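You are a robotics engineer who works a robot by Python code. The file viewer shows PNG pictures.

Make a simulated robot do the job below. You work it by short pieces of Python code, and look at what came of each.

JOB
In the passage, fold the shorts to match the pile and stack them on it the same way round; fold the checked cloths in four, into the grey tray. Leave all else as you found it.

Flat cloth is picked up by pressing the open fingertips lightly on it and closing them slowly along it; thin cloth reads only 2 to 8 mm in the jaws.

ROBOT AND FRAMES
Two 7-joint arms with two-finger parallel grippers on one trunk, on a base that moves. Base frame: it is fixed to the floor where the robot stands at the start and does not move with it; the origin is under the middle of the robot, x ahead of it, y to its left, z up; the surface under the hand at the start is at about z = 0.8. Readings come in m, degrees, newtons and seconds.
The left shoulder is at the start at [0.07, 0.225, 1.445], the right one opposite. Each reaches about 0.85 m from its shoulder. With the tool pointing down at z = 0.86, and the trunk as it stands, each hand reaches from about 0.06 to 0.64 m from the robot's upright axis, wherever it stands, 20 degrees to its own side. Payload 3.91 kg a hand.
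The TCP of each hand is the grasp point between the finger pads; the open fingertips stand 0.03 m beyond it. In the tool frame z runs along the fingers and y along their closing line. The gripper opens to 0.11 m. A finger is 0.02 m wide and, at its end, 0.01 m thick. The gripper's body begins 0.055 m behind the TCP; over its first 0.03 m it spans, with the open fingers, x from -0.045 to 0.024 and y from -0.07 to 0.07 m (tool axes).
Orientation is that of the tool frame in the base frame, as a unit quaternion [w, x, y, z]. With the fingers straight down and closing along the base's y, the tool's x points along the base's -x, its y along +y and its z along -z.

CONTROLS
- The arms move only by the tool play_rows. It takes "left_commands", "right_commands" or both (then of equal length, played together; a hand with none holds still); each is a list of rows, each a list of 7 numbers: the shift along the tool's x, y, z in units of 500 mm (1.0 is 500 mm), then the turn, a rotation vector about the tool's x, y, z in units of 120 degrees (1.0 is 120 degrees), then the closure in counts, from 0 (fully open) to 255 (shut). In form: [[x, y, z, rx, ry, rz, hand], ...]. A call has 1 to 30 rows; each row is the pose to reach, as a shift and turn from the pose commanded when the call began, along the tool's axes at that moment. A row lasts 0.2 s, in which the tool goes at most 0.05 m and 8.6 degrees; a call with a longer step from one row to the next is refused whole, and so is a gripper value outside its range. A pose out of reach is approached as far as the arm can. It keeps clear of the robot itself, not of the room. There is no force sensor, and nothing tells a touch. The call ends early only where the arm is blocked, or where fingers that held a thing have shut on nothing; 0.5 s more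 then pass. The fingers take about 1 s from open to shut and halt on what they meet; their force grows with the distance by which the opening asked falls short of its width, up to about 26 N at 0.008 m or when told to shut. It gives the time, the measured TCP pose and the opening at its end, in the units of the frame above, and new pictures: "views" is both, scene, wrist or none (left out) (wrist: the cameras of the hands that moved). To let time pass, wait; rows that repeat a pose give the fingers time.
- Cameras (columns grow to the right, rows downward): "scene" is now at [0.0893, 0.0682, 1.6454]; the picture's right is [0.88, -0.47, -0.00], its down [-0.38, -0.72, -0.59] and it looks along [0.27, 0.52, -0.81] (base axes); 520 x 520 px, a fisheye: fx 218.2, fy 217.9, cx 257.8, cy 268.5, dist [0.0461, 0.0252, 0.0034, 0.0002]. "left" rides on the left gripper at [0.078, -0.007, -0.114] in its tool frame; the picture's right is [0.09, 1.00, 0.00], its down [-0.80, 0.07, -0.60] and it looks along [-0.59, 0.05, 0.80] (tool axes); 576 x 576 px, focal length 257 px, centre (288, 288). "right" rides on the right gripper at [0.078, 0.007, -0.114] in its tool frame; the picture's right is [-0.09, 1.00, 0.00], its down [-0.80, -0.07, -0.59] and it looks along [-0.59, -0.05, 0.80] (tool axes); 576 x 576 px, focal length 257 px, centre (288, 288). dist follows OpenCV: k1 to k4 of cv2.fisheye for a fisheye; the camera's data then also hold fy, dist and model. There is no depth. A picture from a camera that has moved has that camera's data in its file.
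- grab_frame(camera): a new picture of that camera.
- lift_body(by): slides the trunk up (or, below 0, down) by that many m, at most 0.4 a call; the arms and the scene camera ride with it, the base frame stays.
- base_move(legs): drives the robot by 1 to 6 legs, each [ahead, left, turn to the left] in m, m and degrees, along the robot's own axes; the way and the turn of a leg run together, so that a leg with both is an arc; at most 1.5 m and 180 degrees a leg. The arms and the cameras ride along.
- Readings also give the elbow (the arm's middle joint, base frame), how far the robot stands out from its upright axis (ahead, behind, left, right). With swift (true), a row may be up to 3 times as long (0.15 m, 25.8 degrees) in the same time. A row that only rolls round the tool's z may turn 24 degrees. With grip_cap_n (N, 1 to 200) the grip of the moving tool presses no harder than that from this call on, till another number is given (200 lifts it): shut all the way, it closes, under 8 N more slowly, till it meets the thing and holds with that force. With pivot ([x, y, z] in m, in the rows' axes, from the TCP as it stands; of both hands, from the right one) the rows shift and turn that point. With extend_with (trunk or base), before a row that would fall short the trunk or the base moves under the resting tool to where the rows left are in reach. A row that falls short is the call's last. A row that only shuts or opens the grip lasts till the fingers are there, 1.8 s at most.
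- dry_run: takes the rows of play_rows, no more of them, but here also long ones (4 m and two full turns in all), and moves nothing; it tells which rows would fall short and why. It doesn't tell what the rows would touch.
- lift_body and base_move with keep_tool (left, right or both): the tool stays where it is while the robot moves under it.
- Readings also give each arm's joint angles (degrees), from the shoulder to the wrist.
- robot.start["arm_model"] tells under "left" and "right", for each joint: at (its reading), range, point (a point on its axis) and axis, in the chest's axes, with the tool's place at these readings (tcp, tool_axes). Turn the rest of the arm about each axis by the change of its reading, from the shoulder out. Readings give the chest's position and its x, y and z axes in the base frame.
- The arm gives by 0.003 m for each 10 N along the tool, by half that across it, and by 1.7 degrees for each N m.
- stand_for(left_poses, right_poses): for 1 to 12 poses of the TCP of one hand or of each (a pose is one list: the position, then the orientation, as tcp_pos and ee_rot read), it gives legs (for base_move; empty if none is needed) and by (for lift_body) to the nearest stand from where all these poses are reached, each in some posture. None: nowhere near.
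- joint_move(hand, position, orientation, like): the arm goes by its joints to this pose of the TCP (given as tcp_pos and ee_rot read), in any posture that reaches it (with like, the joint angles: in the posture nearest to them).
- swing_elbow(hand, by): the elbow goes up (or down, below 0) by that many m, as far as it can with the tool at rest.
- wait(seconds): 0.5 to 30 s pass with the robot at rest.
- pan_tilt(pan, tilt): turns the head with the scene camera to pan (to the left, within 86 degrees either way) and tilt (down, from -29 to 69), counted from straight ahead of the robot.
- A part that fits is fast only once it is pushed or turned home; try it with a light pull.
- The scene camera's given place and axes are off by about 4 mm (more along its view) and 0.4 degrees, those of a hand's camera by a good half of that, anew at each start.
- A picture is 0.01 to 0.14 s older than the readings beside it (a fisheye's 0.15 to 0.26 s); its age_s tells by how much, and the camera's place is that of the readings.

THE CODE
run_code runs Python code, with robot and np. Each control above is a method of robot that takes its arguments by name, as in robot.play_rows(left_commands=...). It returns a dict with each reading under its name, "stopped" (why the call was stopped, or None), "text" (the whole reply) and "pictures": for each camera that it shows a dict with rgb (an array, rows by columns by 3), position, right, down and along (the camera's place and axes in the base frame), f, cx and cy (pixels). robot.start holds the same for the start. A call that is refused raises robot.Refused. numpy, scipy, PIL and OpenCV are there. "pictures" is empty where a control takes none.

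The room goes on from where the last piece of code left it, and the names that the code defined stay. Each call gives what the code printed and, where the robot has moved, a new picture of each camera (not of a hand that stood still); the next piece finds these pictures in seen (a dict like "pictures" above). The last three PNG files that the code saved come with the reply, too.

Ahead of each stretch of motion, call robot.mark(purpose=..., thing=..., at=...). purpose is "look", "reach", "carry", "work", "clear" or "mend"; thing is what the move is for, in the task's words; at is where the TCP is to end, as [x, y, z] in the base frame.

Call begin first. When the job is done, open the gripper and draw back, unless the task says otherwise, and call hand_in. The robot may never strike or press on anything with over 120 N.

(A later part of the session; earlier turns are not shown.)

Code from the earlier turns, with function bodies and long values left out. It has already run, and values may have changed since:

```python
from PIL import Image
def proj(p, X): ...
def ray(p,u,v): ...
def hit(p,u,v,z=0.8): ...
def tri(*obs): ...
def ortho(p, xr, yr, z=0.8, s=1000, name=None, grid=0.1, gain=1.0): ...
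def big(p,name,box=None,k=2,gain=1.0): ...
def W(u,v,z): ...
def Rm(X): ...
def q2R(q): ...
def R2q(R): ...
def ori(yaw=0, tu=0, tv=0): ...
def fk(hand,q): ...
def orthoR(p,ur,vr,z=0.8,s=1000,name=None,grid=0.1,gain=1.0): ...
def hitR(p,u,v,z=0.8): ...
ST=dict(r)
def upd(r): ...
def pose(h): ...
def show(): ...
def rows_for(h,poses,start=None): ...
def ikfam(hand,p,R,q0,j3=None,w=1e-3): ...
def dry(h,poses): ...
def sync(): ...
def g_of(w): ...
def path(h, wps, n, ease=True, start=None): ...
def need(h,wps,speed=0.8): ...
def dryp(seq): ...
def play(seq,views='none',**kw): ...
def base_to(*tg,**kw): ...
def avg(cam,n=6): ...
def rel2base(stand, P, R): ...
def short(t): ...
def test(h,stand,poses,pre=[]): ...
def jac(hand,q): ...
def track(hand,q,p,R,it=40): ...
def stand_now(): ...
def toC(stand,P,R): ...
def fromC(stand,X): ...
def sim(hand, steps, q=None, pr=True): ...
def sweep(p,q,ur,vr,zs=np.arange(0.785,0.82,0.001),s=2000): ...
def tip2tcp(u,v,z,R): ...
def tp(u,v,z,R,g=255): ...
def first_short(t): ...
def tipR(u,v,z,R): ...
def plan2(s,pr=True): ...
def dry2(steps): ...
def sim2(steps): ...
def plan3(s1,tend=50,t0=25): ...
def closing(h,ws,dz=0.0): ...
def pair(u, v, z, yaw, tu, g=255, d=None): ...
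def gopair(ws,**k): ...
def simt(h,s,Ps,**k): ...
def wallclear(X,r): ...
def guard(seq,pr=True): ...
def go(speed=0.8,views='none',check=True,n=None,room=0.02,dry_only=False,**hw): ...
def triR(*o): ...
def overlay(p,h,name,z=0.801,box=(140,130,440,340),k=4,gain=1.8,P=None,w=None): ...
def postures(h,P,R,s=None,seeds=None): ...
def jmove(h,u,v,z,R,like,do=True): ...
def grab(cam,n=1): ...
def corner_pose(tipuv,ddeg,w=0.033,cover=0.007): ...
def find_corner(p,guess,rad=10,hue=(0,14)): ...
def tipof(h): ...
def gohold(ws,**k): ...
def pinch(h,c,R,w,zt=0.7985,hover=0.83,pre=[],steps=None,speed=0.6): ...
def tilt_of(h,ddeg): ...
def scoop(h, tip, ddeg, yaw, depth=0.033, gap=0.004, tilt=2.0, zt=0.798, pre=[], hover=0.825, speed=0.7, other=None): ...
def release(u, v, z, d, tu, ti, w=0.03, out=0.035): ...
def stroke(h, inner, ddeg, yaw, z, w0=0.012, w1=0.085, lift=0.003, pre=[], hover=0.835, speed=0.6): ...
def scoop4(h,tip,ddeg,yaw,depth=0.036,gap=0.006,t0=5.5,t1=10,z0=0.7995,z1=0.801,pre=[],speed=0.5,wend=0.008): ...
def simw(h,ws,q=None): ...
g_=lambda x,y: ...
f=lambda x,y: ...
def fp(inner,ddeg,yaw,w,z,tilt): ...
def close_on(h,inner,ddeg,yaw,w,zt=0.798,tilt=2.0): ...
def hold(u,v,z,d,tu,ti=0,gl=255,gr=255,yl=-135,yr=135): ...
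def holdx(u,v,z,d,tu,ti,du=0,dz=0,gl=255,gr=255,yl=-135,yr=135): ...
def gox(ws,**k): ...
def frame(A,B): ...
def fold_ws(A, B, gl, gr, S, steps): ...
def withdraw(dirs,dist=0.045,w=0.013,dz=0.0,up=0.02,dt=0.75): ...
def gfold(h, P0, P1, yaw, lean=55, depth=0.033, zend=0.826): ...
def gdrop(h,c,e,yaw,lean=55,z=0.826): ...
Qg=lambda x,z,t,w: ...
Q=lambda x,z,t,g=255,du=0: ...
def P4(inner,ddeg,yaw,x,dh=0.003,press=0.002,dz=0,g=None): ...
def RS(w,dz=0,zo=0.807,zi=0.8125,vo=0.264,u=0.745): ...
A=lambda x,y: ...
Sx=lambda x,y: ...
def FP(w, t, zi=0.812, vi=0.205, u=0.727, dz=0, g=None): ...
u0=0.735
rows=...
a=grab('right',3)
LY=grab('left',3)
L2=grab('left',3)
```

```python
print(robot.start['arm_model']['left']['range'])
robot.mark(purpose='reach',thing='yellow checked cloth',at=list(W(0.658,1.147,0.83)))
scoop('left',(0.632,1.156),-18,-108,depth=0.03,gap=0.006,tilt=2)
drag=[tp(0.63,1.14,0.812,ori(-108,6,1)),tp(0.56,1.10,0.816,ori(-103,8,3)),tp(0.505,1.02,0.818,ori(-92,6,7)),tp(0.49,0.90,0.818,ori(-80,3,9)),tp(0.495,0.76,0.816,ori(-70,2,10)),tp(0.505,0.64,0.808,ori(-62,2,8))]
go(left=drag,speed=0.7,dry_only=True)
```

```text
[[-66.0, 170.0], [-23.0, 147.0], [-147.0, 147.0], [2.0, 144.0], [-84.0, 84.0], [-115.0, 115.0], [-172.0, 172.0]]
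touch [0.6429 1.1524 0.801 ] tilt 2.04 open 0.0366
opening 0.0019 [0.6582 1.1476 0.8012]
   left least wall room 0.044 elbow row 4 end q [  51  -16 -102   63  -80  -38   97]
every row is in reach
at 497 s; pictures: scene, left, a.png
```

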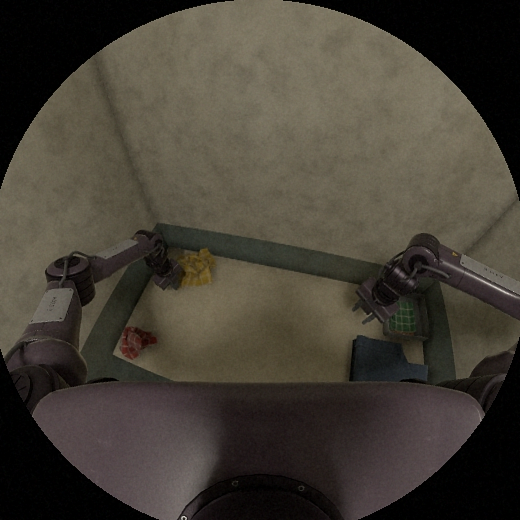

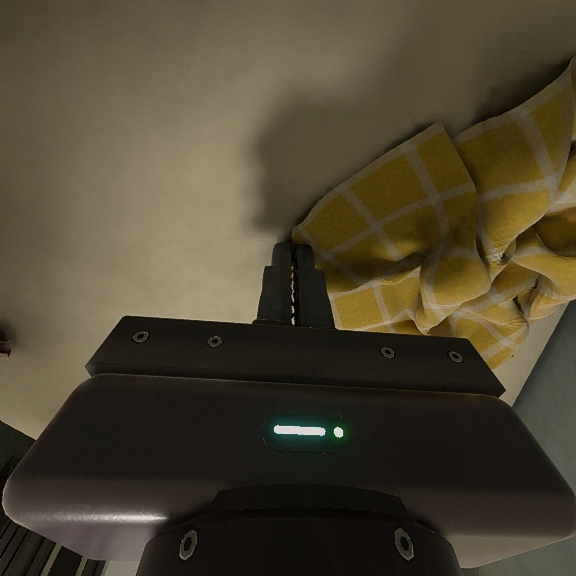

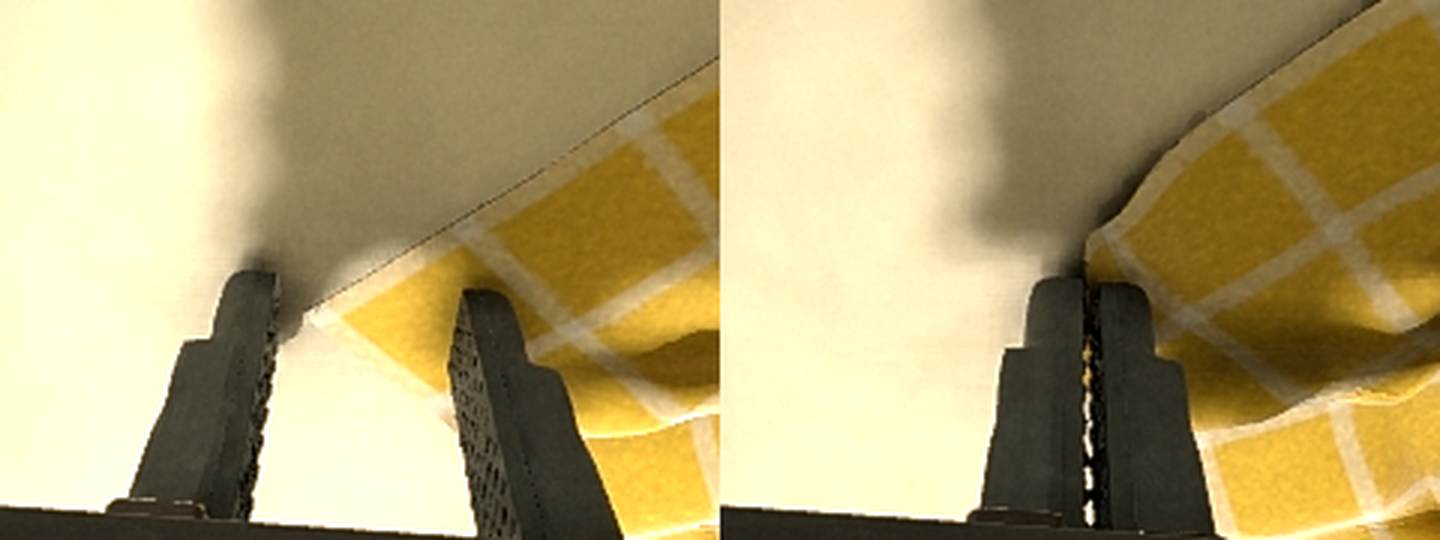

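```python
robot.mark(purpose='carry',thing='yellow checked cloth',at=list(W(0.49,0.86,0.848)))
go(left=drag[:3]+[tp(0.49,0.86,0.818,ori(-80,3,9))],speed=0.7)
show(); L2=grab('left',3); orthoR(L2,(0.42,0.88),(0.72,1.25),z=0.803,s=2000,name='a.png',gain=1.4,grid=0.05)
S_=grab('scene',8); orthoR(S_,(0.42,0.88),(0.72,1.25),z=0.803,s=2000,name='b.png',gain=1.5,grid=0.05)
```

```text
left room [0.489  0.8545 0.8477] z [ 0.05  0.16 -0.99] x [-0.18  0.97  0.15] open 0.0018 elbow [0.42 1.08 1.2 ] [57.5, 24.5, -103.2, 100.2, -76.0, -40.8, 73.8]
right room [0.6197 0.4767 1.0096] z [-0.    0.06 -1.  ] x [ 0.71 -0.71 -0.04] open 0.0376 elbow [0.47 0.23 1.35] [95.7, 77.1, -113.3, 123.1, -71.5, -6.9, 13.1]
base [0.199 0.692] 13.8 chest z 1.3538 out [0.42, 0.26, 0.4, 0.59] stopped None t 500.8
at 501 s; pictures: scene, left, a.png, b.png
```

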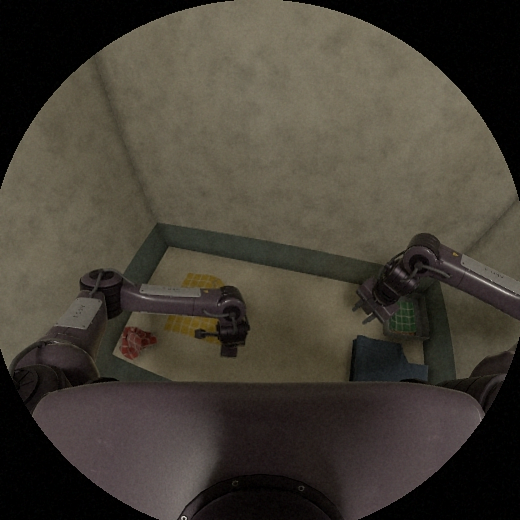

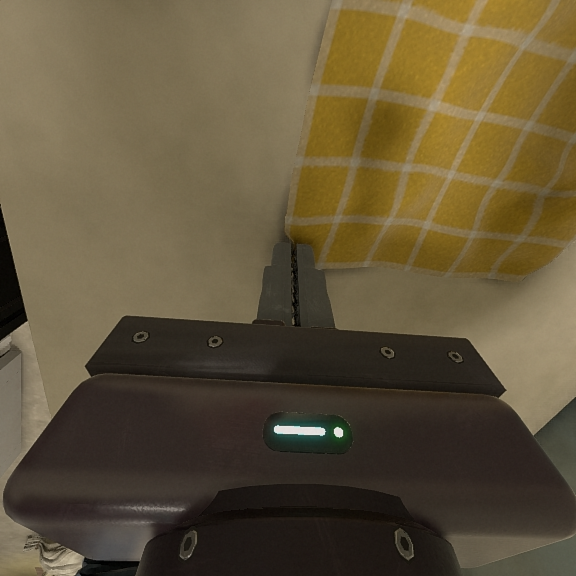

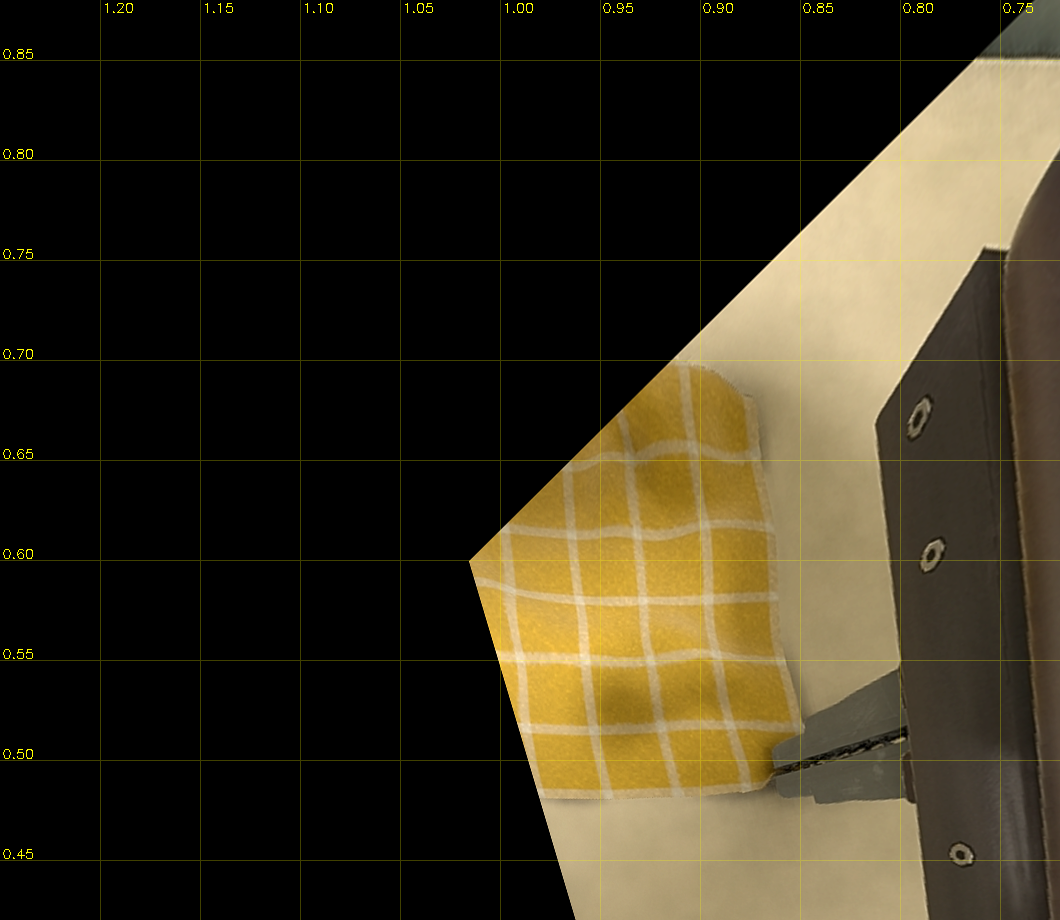

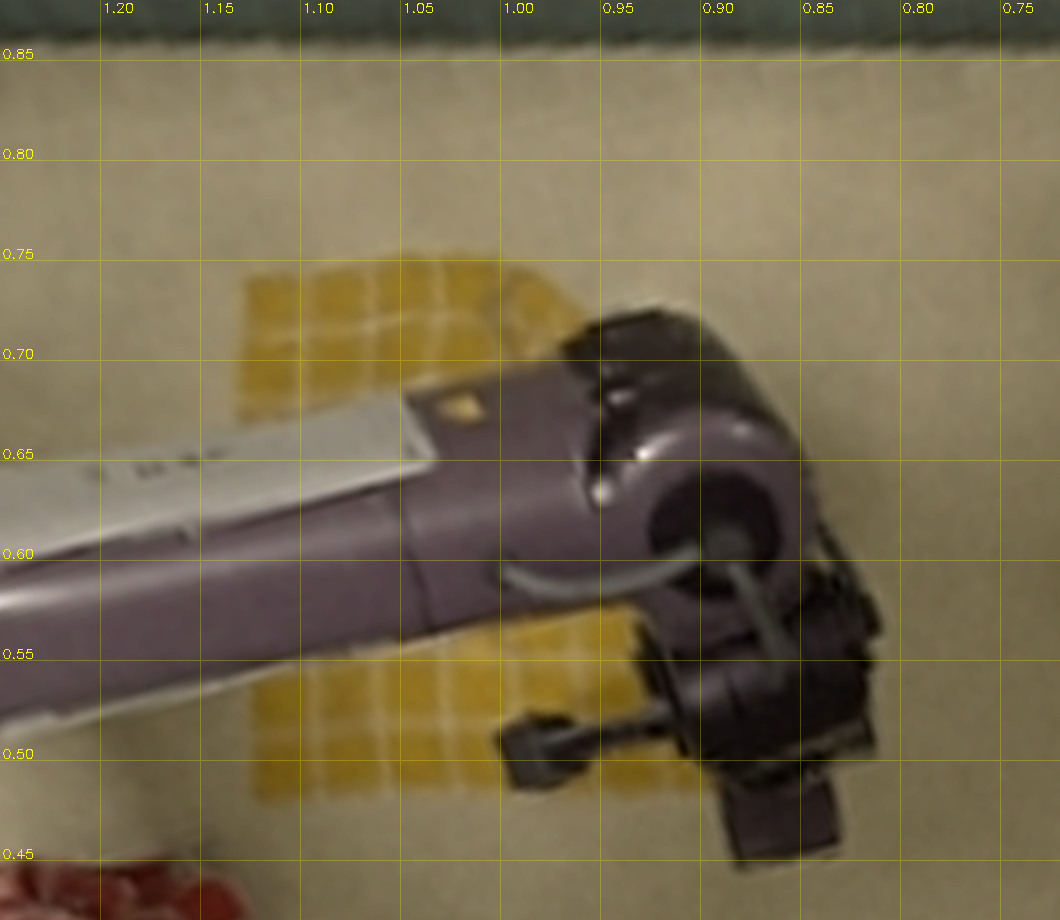

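```python
robot.mark(purpose='reach',thing='yellow checked cloth',at=list(W(0.495,1.11,0.89)))
O=ori(-80,5,7)
rows=[tp(0.488,0.858,0.81,O),tp(0.484,0.857,0.808,O,g_of(0.014)),tp(0.479,0.856,0.808,O,g_of(0.024)),tp(0.474,0.853,0.81,O,g_of(0.03)),tp(0.47,0.85,0.822,O,g_of(0.034))]
print(short(dryp({'left':rows}))); 
lw=[tp(0.472,0.86,0.86,ori(-85,3,4),g_of(0.036)),tp(0.49,1.0,0.885,ori(-112,2,0),g_of(0.036)),tp(0.495,1.11,0.86,ori(-135,1.4,-1.4),g_of(0.036))]
rw=[tp(0.58,0.56,0.96,ori(135,1,3),g_of(0.036)),tp(0.52,0.72,0.91,ori(135,1,3),g_of(0.036)),tp(0.495,0.86,0.865,ori(135,1.4,1.4),g_of(0.036))]
go(left=lw,right=rw,dry_only=True)
```

```text
every row is in reach
   left least wall room 0.024 elbow row 12 end q [  70   68 -105  102  -56  -12  -29]
   right least wall room 0.070 elbow row 0 end q [  73   -6 -110   85  -69  -17   59]
every row is in reach
at 501 s; pictures: scene
```

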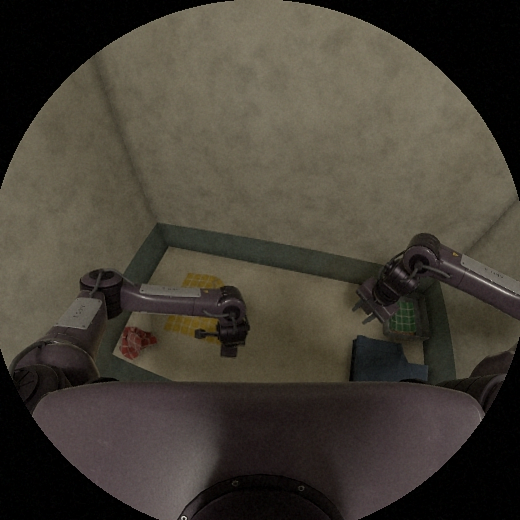

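```python
for B in [(0.497,1.108),(0.47,1.06),(0.455,1.02),(0.44,0.98)]:
    go(left=[tp(0.48,0.9,0.87,ori(-100,2,0),g_of(0.036)),tp(B[0],B[1],0.84,ori(-130,1.4,-1.4),g_of(0.036)),tp(B[0],B[1],0.80,ori(-130,1.4,-1.4),g_of(0.036))],dry_only=True)
```

```text
left least wall room 0.028 elbow row 9 end q [  65   62 -109   92  -47  -12  -26]
every row is in reach
   left least wall room 0.028 elbow row 8 end q [  63   62 -110  101  -46  -19  -20]
every row is in reach
   left least wall room 0.032 elbow row 8 end q [  62   60 -111  106  -47  -24  -15]
every row is in reach
   left least wall room 0.039 elbow row 8 end q [  61   57 -112  110  -47  -29   -9]
every row is in reach
at 501 s; pictures: scene
```

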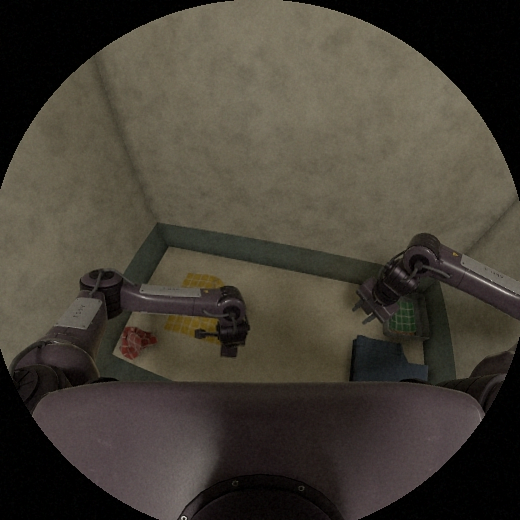

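```python
robot.mark(purpose='reach',thing='yellow checked cloth',at=list(W(0.495,1.11,0.89)))
play({'left':rows})
go(left=lw,right=rw,speed=0.8)
show(); L2=grab('left',3); R2=grab('right',3)
orthoR(L2,(0.42,0.80),(0.80,1.2),z=0.802,s=2500,name='a.png',gain=1.4,grid=0.05); orthoR(R2,(0.42,0.80),(0.80,1.2),z=0.802,s=2500,name='b.png',gain=1.4,grid=0.05)
big(R2,'c.png',box=(150,100,450,330),k=3.5,gain=1.5)
```

```text
left room [0.4935 1.1117 0.8896] z [ 0.03 -0.02 -1.  ] x [0.7  0.71 0.  ] open 0.0371 elbow [0.27 1.22 1.31] [75.4, 68.2, -112.1, 103.0, -54.0, -12.1, -27.1]
right room [0.4944 0.8588 0.8945] z [ 0.03  0.02 -1.  ] x [ 0.71 -0.71  0.  ] open 0.0376 elbow [0.58 0.6  1.26] [72.1, -4.9, -110.2, 85.9, -69.0, -18.6, 59.4]
base [0.199 0.692] 13.8 chest z 1.3542 out [0.47, 0.26, 0.57, 0.28] stopped None t 506.1
at 506 s; pictures: scene, right, left, a.png, b.png, c.png
```

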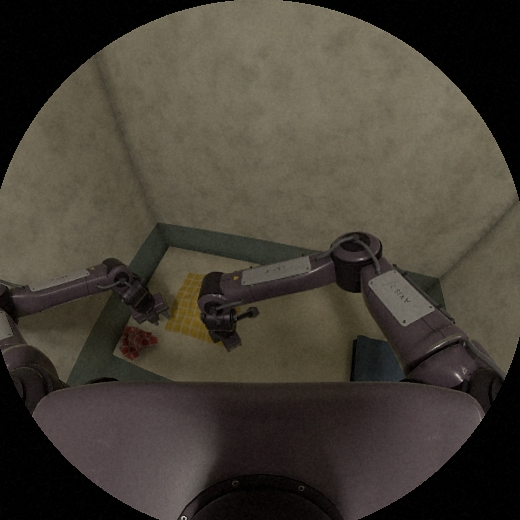

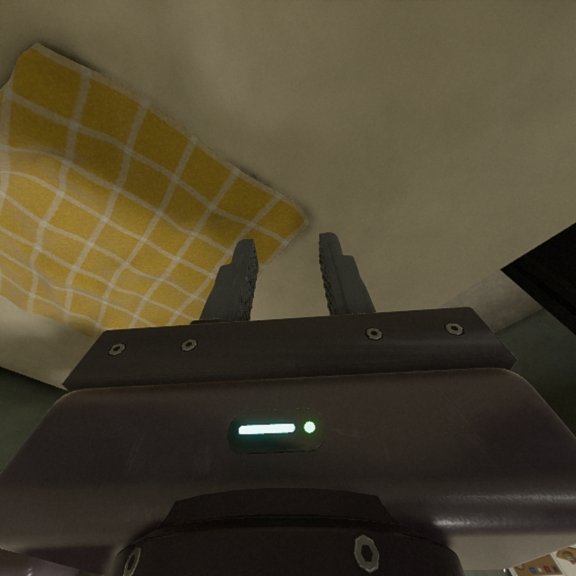

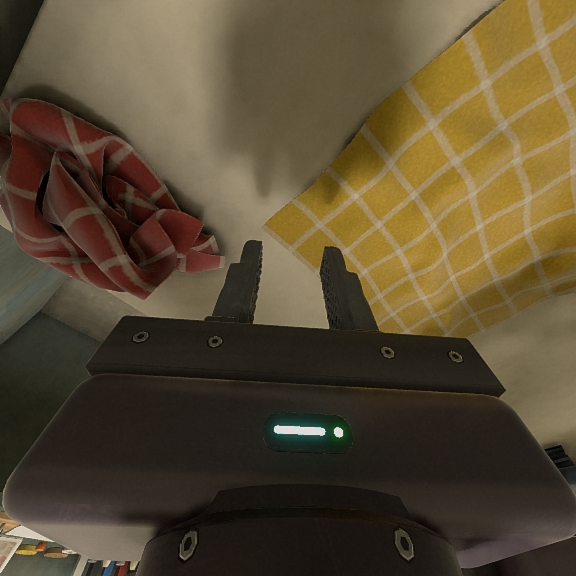

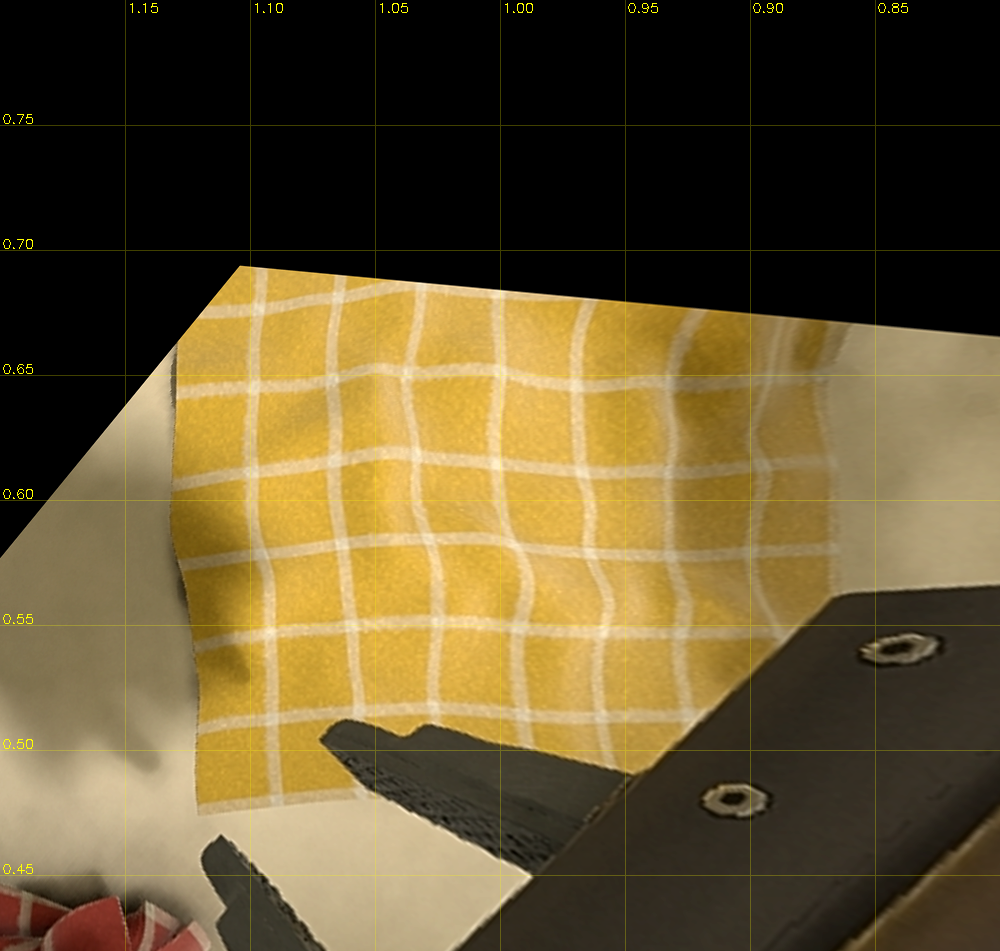

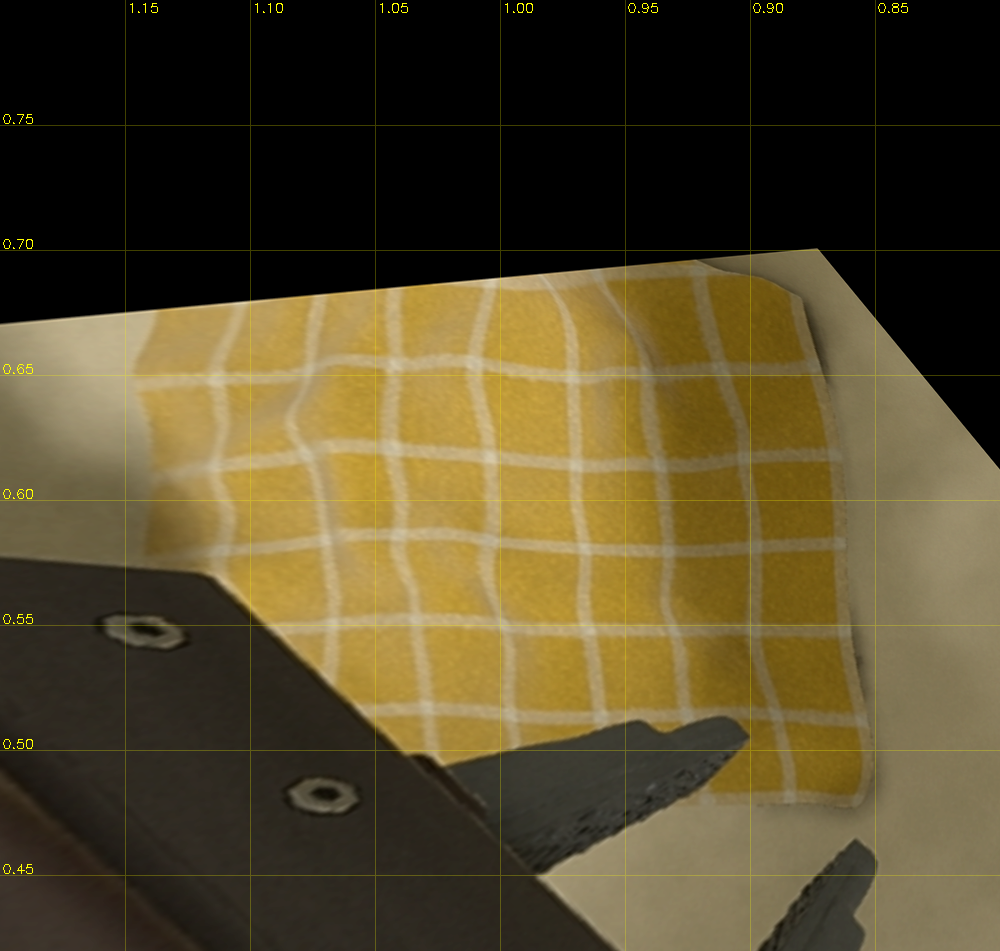

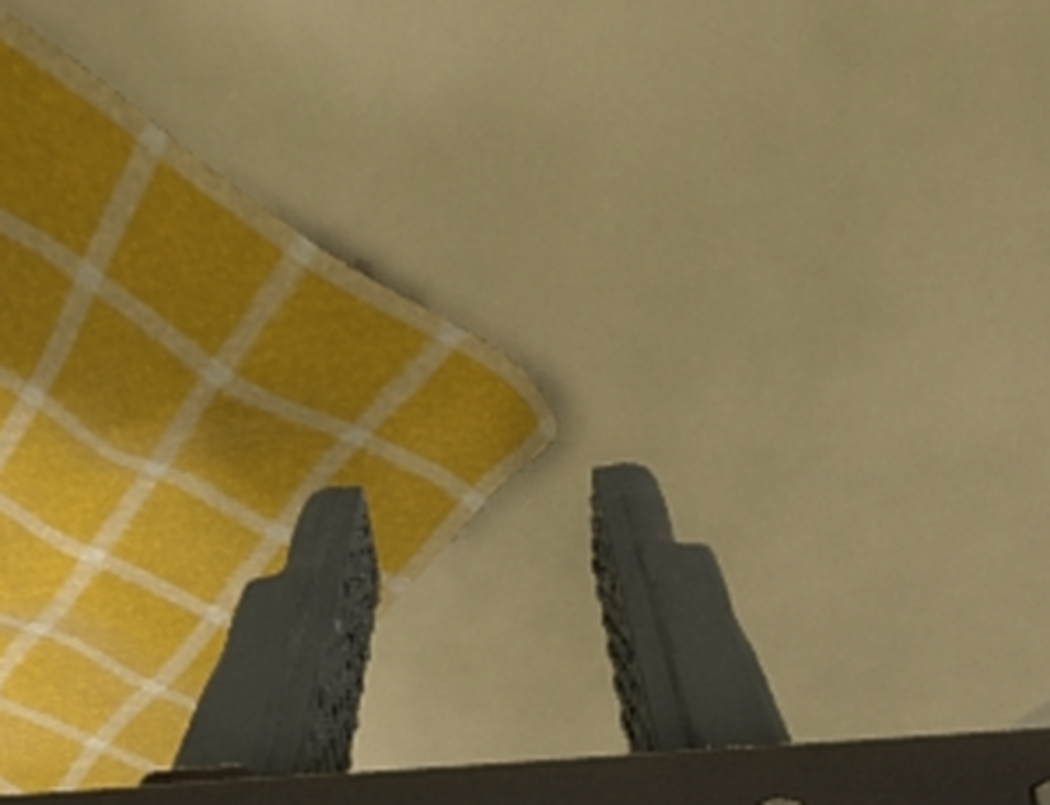

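```python
LR1=L2
def scoop2(spec,depth=0.03,gap=0.006,tilt=2,zt=0.798,pre={},speed=0.6,room=0.015):
    inner={h:np.array(t)+np.array([np.cos(np.radians(d)),np.sin(np.radians(d))])*depth for h,(t,d,y) in spec.items()}; w=depth+gap
    go(**{h:pre.get(h,[])+[fp(inner[h],d,y,w,0.825,tilt),fp(inner[h],d,y,w,zt,tilt)] for h,(t,d,y) in spec.items()},speed=speed,room=room)
    for h in spec: print(h,'touch',tipof(h).round(4),tilt_of(h,spec[h][1]))
    seq={}
    for h,(t,d,y) in spec.items():
        r=[fp(inner[h],d,y,x,zt,tilt) for x in np.linspace(w,0.012,int((w-0.012)/0.0035)+1)[1:]]; q=fp(inner[h],d,y,0.003,zt,tilt); seq[h]=r+[(q[0],q[1],255)]*2
    play(seq); ims=[]
    for h in spec: print(h,ST[h+'_opening'],tipof(h).round(4)); ims.append(np.clip(grab(h)['rgb'][130:330,170:410].astype(float)*1.6,0,255).astype(np.uint8))
    Image.fromarray(np.hstack(ims)).resize((720*len(ims),600),Image.LANCZOS).save('a.png')
robot.mark(purpose='reach',thing='yellow checked cloth',at=list(W(0.495,1.10,0.83)))
scoop2({'left':((0.474,1.121),-44,-134),'right':((0.4765,0.8525),45,135)})
```

```text
left touch [0.482  1.1132 0.8009] 1.74
right touch [0.4846 0.8607 0.8009] 2.0
left 0.0024 [0.4935 1.1025 0.801 ]
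right 0.0024 [0.4953 0.8727 0.801 ]
at 509 s; pictures: scene, right, left, a.png
```

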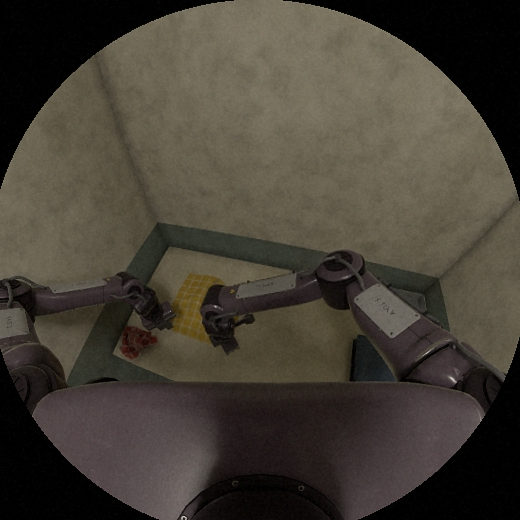

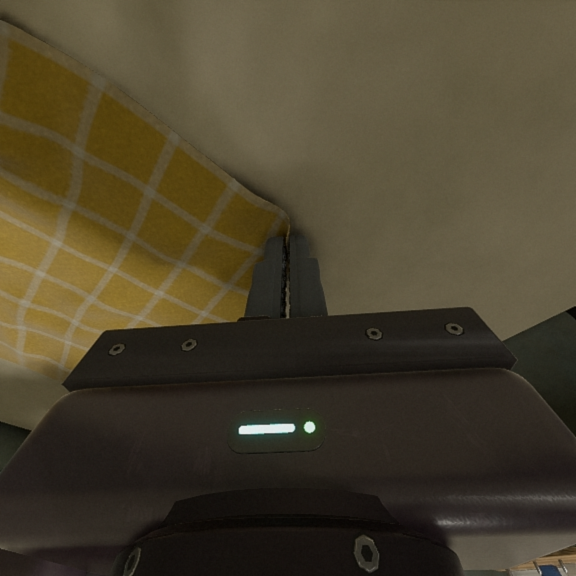

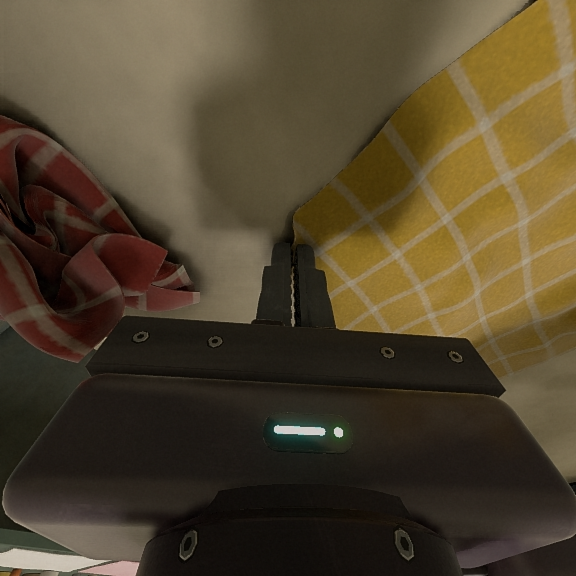

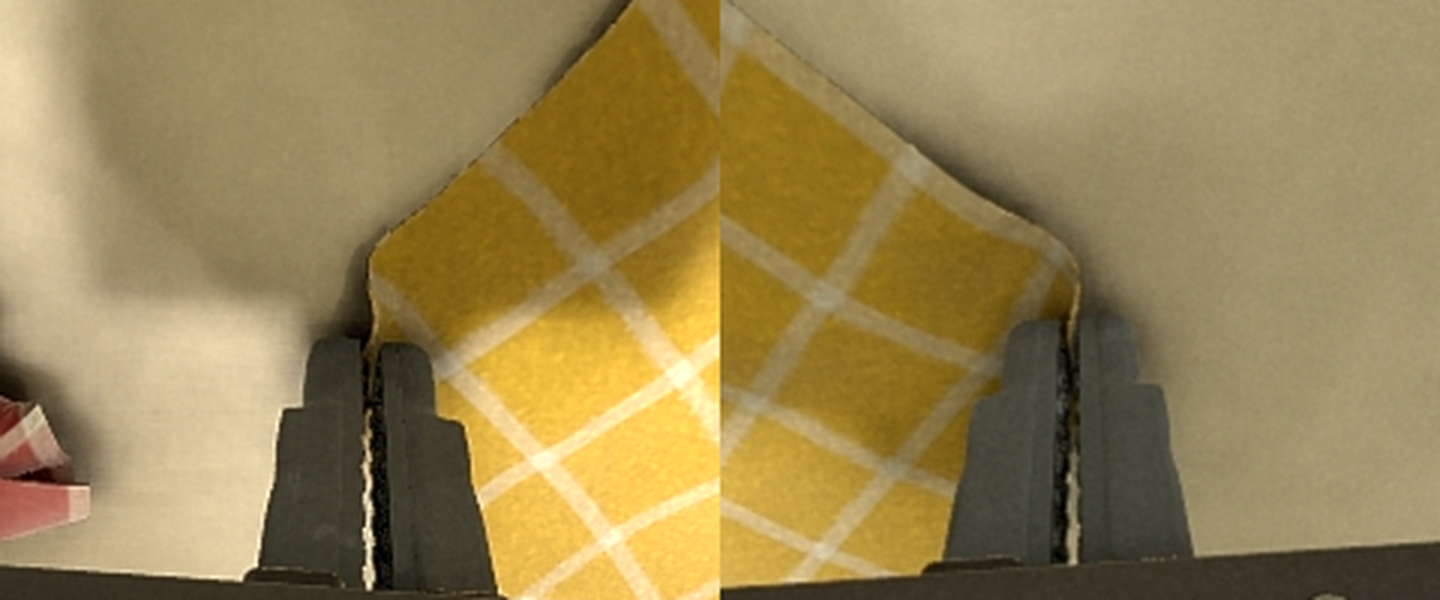

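```python
def seqs(c,u0,S=0.272,d=0.232):
    ws=[(0.505,0.975,0.87,d,8,4,255,255,-130,130),(u0-0.04,(c+0.975)/2,1.0,d,14,8,255,255,-124,124),(u0-0.035,c,1.08,d,16,10,255,255,-122,122)]
    ws+=[(u0+x,c,z,d,16,10,255,255,-122,122) for x,z in((0.005,1.062),(0.055,1.035),(0.115,0.975),(0.17,0.905))]
    L=[hold(*w)[0] for w in ws]; R=[hold(*w)[1] for w in ws]
    l,r=fold_ws((u0,c+S/2),(u0,c-S/2),(0.021,0.021),(0.021,0.021),S,[(0.125,0.915,32,12,10),(0.07,0.895,32,18,6),(0.025,0.852,32,26,2),(0,0.818,32,30,0)])
    L+=l; R+=r; um=u0+S/4
    R+=[tp(u0-0.02,c-0.19,0.85,ori(140,20,20)),tp(um,c-0.33,0.95,ori(170,0,5))]
    L+=[tp(u0-0.02,c+0.17,0.85,ori(-140,20,-20)),tp(um,c-0.11,0.84,ori(-180,0,3)),tp(um,c-0.11,0.80,ori(-180,0,3))]
    L+=[tp(um,c-0.05,0.88,ori(-180,0,-5)),tp(um,c+0.06,0.88,ori(-180,0,-25)),tp(um,c+0.11,0.82,ori(-180,0,-40)),tp(um,c+0.17,0.83,ori(-180,0,-35))]
    R+=[tp(um,c+0.0,0.84,ori(180,0,4)),tp(um,c+0.03,0.80,ori(180,0,7))]
    return L,R
for c,u0 in[(0.93,0.62),(0.90,0.56),(0.87,0.56),(0.90,0.52),(0.85,0.52)]:
    L,R=seqs(c,u0); print(c,u0)
    for h,ps in(('left',L),('right',R)): print('  ',h,short(dryp({h:ps}))[:420],round(guard({h:ps},pr=False),3))
```

```text
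0.93 0.62
   left every row is in reach 0.018
   right right hand would fall short: row 14, 15 (row 14: the arm would meet the robot's body; short by 0.022 m and 1.0 degrees; the last pose is in reach with the trunk moved by -0.2 m) 0.022
0.9 0.56
   left left hand would fall short: row 13, 14, 15 (row 13: the arm would meet the other arm; short by 0.132 m and 21.0 degrees; another posture of the arm reaches the last pose) 0.016
   right every row is in reach 0.082
0.87 0.56
   left left hand would fall short: row 13, 14, 15, 16 (row 13: the arm would meet the other arm; short by 0.161 m and 27.0 degrees; another posture of the arm reaches the last pose) 0.016
   right every row is in reach 0.082
0.9 0.52
   left left hand would fall short: row 13, 14, 15, 16 (row 13: the arm would meet the other arm; short by 0.161 m and 27.0 degrees; another posture of the arm reaches the last pose) 0.016
   right every row is in reach 0.122
0.85 0.52
   left left hand would fall short: row 13, 14, 15, 16 (row 13: the arm would meet the other arm; short by 0.214 m and 35.0 degrees; another posture of the arm reaches the last pose) 0.018
   right every row is in reach 0.088
at 509 s; pictures: scene
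```

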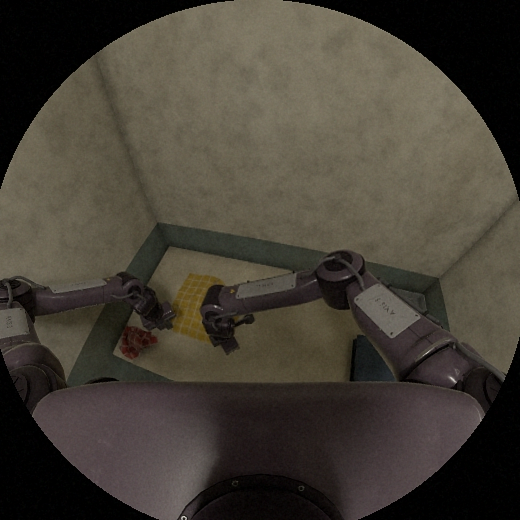

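```python
def both(c,u0):
    L,R=seqs(c,u0); a,b=R[-2:]; R=R[:-2]; R+= [R[-1]]*(len(L)-len(R)); L+=[tp(0.58,1.13,0.95,ori(-150,0,0))]*3; R+=[R[-1],a,b]
    return {'left':L,'right':R}
for c,u0 in[(0.90,0.56),(0.87,0.56),(0.84,0.56),(0.87,0.60),(0.87,0.53)]:
    s=both(c,u0); print(c,u0,short(dryp(s))[:600]); guard(s)
```

```text
0.9 0.56 every row is in reach
   left least wall room 0.016 elbow row 2 end q [  92   58 -113   92  -68    0  -40]
   right least wall room 0.082 hand row 6 end q [  71  -22 -132   40  -46   14   -2]
0.87 0.56 every row is in reach
   left least wall room 0.016 elbow row 1 end q [  93   58 -115   93  -68    1  -39]
   right least wall room 0.082 hand row 6 end q [  75  -15 -132   52  -44   10    1]
0.84 0.56 every row is in reach
   left least wall room 0.016 elbow row 1 end q [  94   58 -116   93  -67    1  -39]
   right least wall room 0.082 hand row 6 end q [  76   -9 -129   60  -44    5    0]
0.87 0.6 every row is in reach
   left least wall room 0.018 elbow row 1 end q [  93   58 -115   93  -68    1  -39]
   right least wall room 0.042 hand row 6 end q [  74  -18 -137   41  -42   18   -2]
0.87 0.53 every row is in reach
   left least wall room 0.016 elbow row 2 end q [  92   58 -113   93  -68    0  -40]
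   right least wall room 0.107 elbow row 12 end q [  73  -13 -126   57  -48    2    0]
at 509 s; pictures: scene
```

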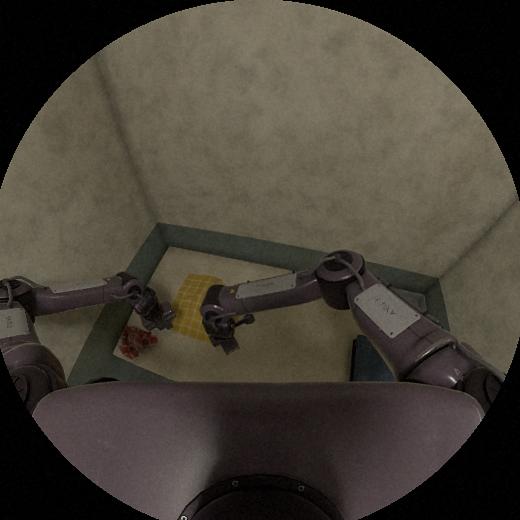

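```python
c=0.84; u0=0.57; d=0.232
ws=[(0.505,0.975,0.83,0.23,5,3,255,255,-131,131),(0.53,0.935,0.91,d,11,6,255,255,-126,126),(0.545,0.88,1.01,d,15,9,255,255,-123,123),(u0-0.035,c,1.08,d,16,10,255,255,-122,122)]
gohold(ws,dry_only=True)
robot.mark(purpose='work',thing='yellow checked cloth',at=list(W(u0-0.035,c+0.116,1.11)))
gohold(ws,speed=0.6,room=0.012)
show(); L2=grab('left'); R2=grab('right'); S_=grab('scene',4)
big(L2,'a.png',k=1.5,gain=1.4); big(R2,'b.png',k=1.5,gain=1.4); big(S_,'c.png',box=(150,220,370,390),k=5,gain=1.6)
```

```text
left least wall room 0.018 elbow row 6 end q [ 96  70 -94 135 -71  -4  19]
   right least wall room 0.184 elbow row 7 end q [102  26 -98 138 -82 -13  94]
every row is in reach
left room [0.5258 0.9609 1.1084] z [ 0.27 -0.17 -0.95] x [ 0.53  0.85 -0.  ] open 0.0023 elbow [0.27 1.22 1.36] [95.5, 70.4, -94.4, 136.5, -71.5, -4.8, 20.2]
right room [0.5257 0.7183 1.1086] z [ 0.27  0.17 -0.95] x [ 0.53 -0.85  0.  ] open 0.0019 elbow [0.6  0.45 1.47] [114.4, 23.5, -107.7, 140.5, -70.4, -10.3, 96.9]
base [0.199 0.692] 13.8 chest z 1.3542 out [0.43, 0.26, 0.57, 0.4] stopped None t 512.9
at 514 s; pictures: scene, right, left, a.png, b.png, c.png
```

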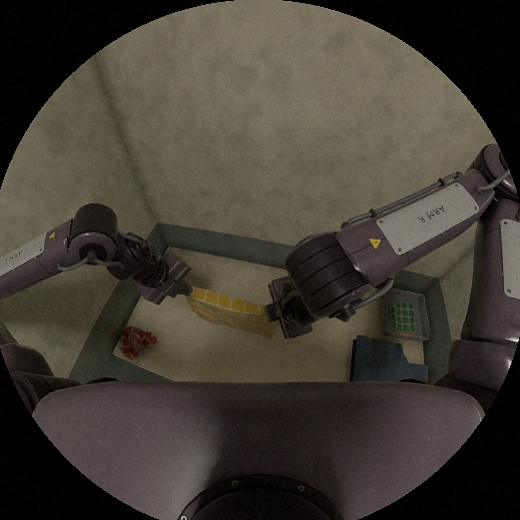

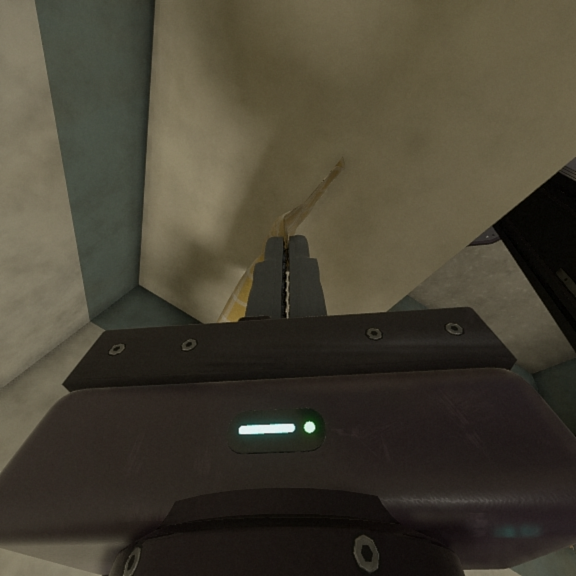

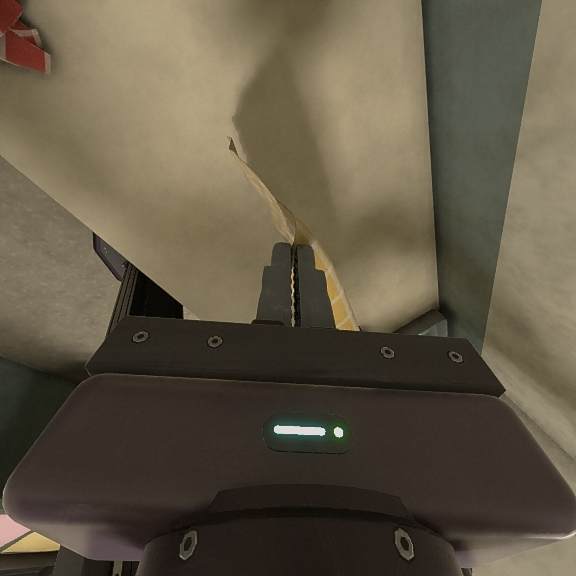

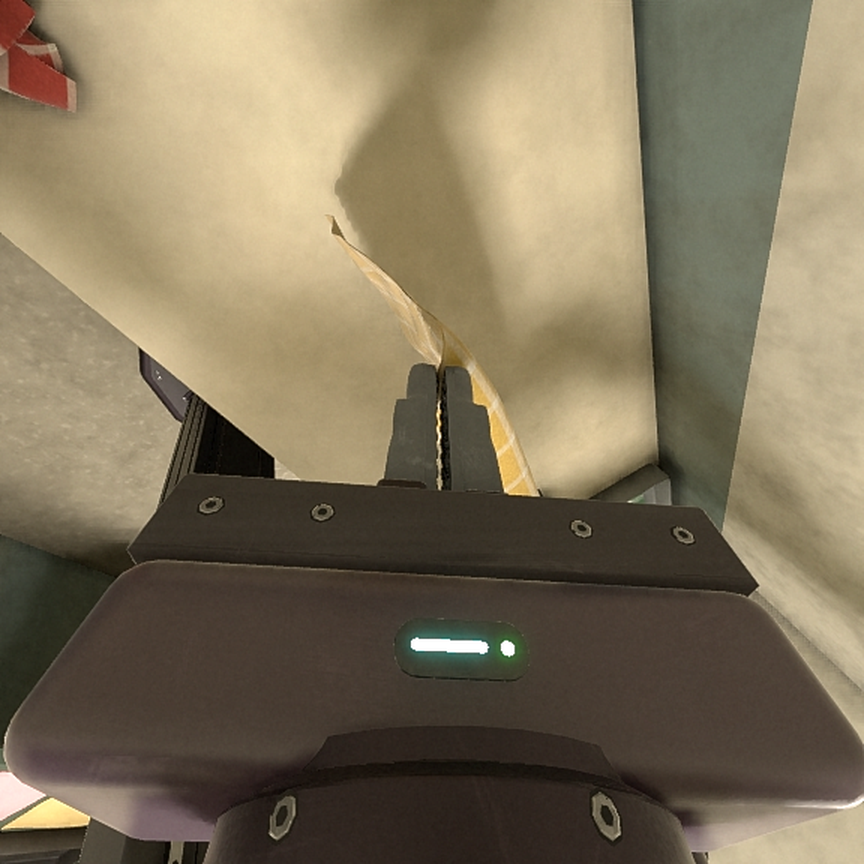

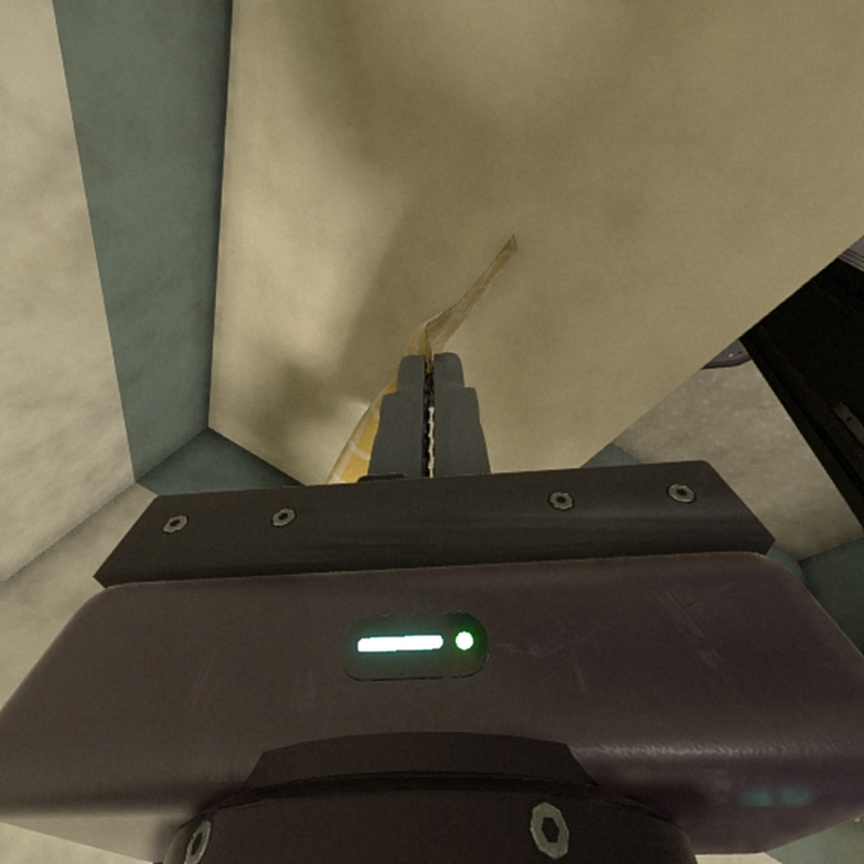

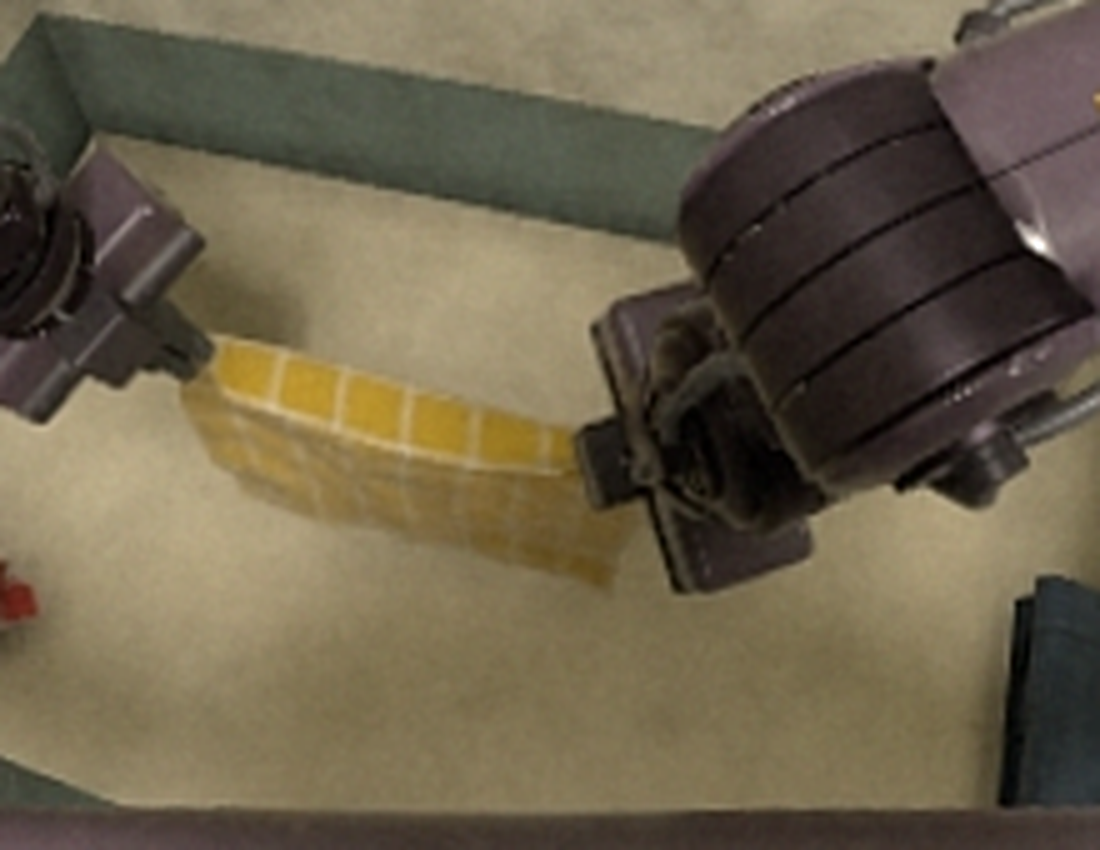

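```python
robot.mark(purpose='work',thing='yellow checked cloth',at=list(W(u0+0.16,c+0.116,0.935)))
ws=[(u0+x,c,z,d,16,10,255,255,-122,122) for x,z in((0.005,1.062),(0.055,1.035),(0.115,0.975),(0.17,0.905))]
gohold(ws,speed=0.5,room=0.012)
show(); L2=grab('left',2); R2=grab('right',2); S_=grab('scene',6)
orthoR(L2,(0.5,0.85),(0.66,1.04),z=0.801,s=2500,name='a.png',gain=1.4,grid=0.05); orthoR(R2,(0.5,0.85),(0.66,1.04),z=0.801,s=2500,name='b.png',gain=1.4,grid=0.05); orthoR(S_,(0.5,0.85),(0.66,1.04),z=0.801,s=2500,name='c.png',gain=1.5,grid=0.05)
```

```text
left room [0.7316 0.9618 0.9336] z [ 0.27 -0.17 -0.95] x [ 0.53  0.85 -0.  ] open 0.0023 elbow [0.42 1.13 1.29] [77.4, 34.4, -102.9, 77.6, -49.2, -4.9, -4.1]
right room [0.7318 0.7184 0.9335] z [ 0.27  0.17 -0.95] x [ 0.53 -0.85  0.  ] open 0.0019 elbow [0.62 0.44 1.35] [92.0, 26.1, -125.8, 94.1, -42.2, -14.8, 47.2]
base [0.199 0.692] 13.8 chest z 1.3544 out [0.63, 0.26, 0.45, 0.42] stopped None t 518.8
at 519 s; pictures: scene, right, left, a.png, b.png, c.png
```

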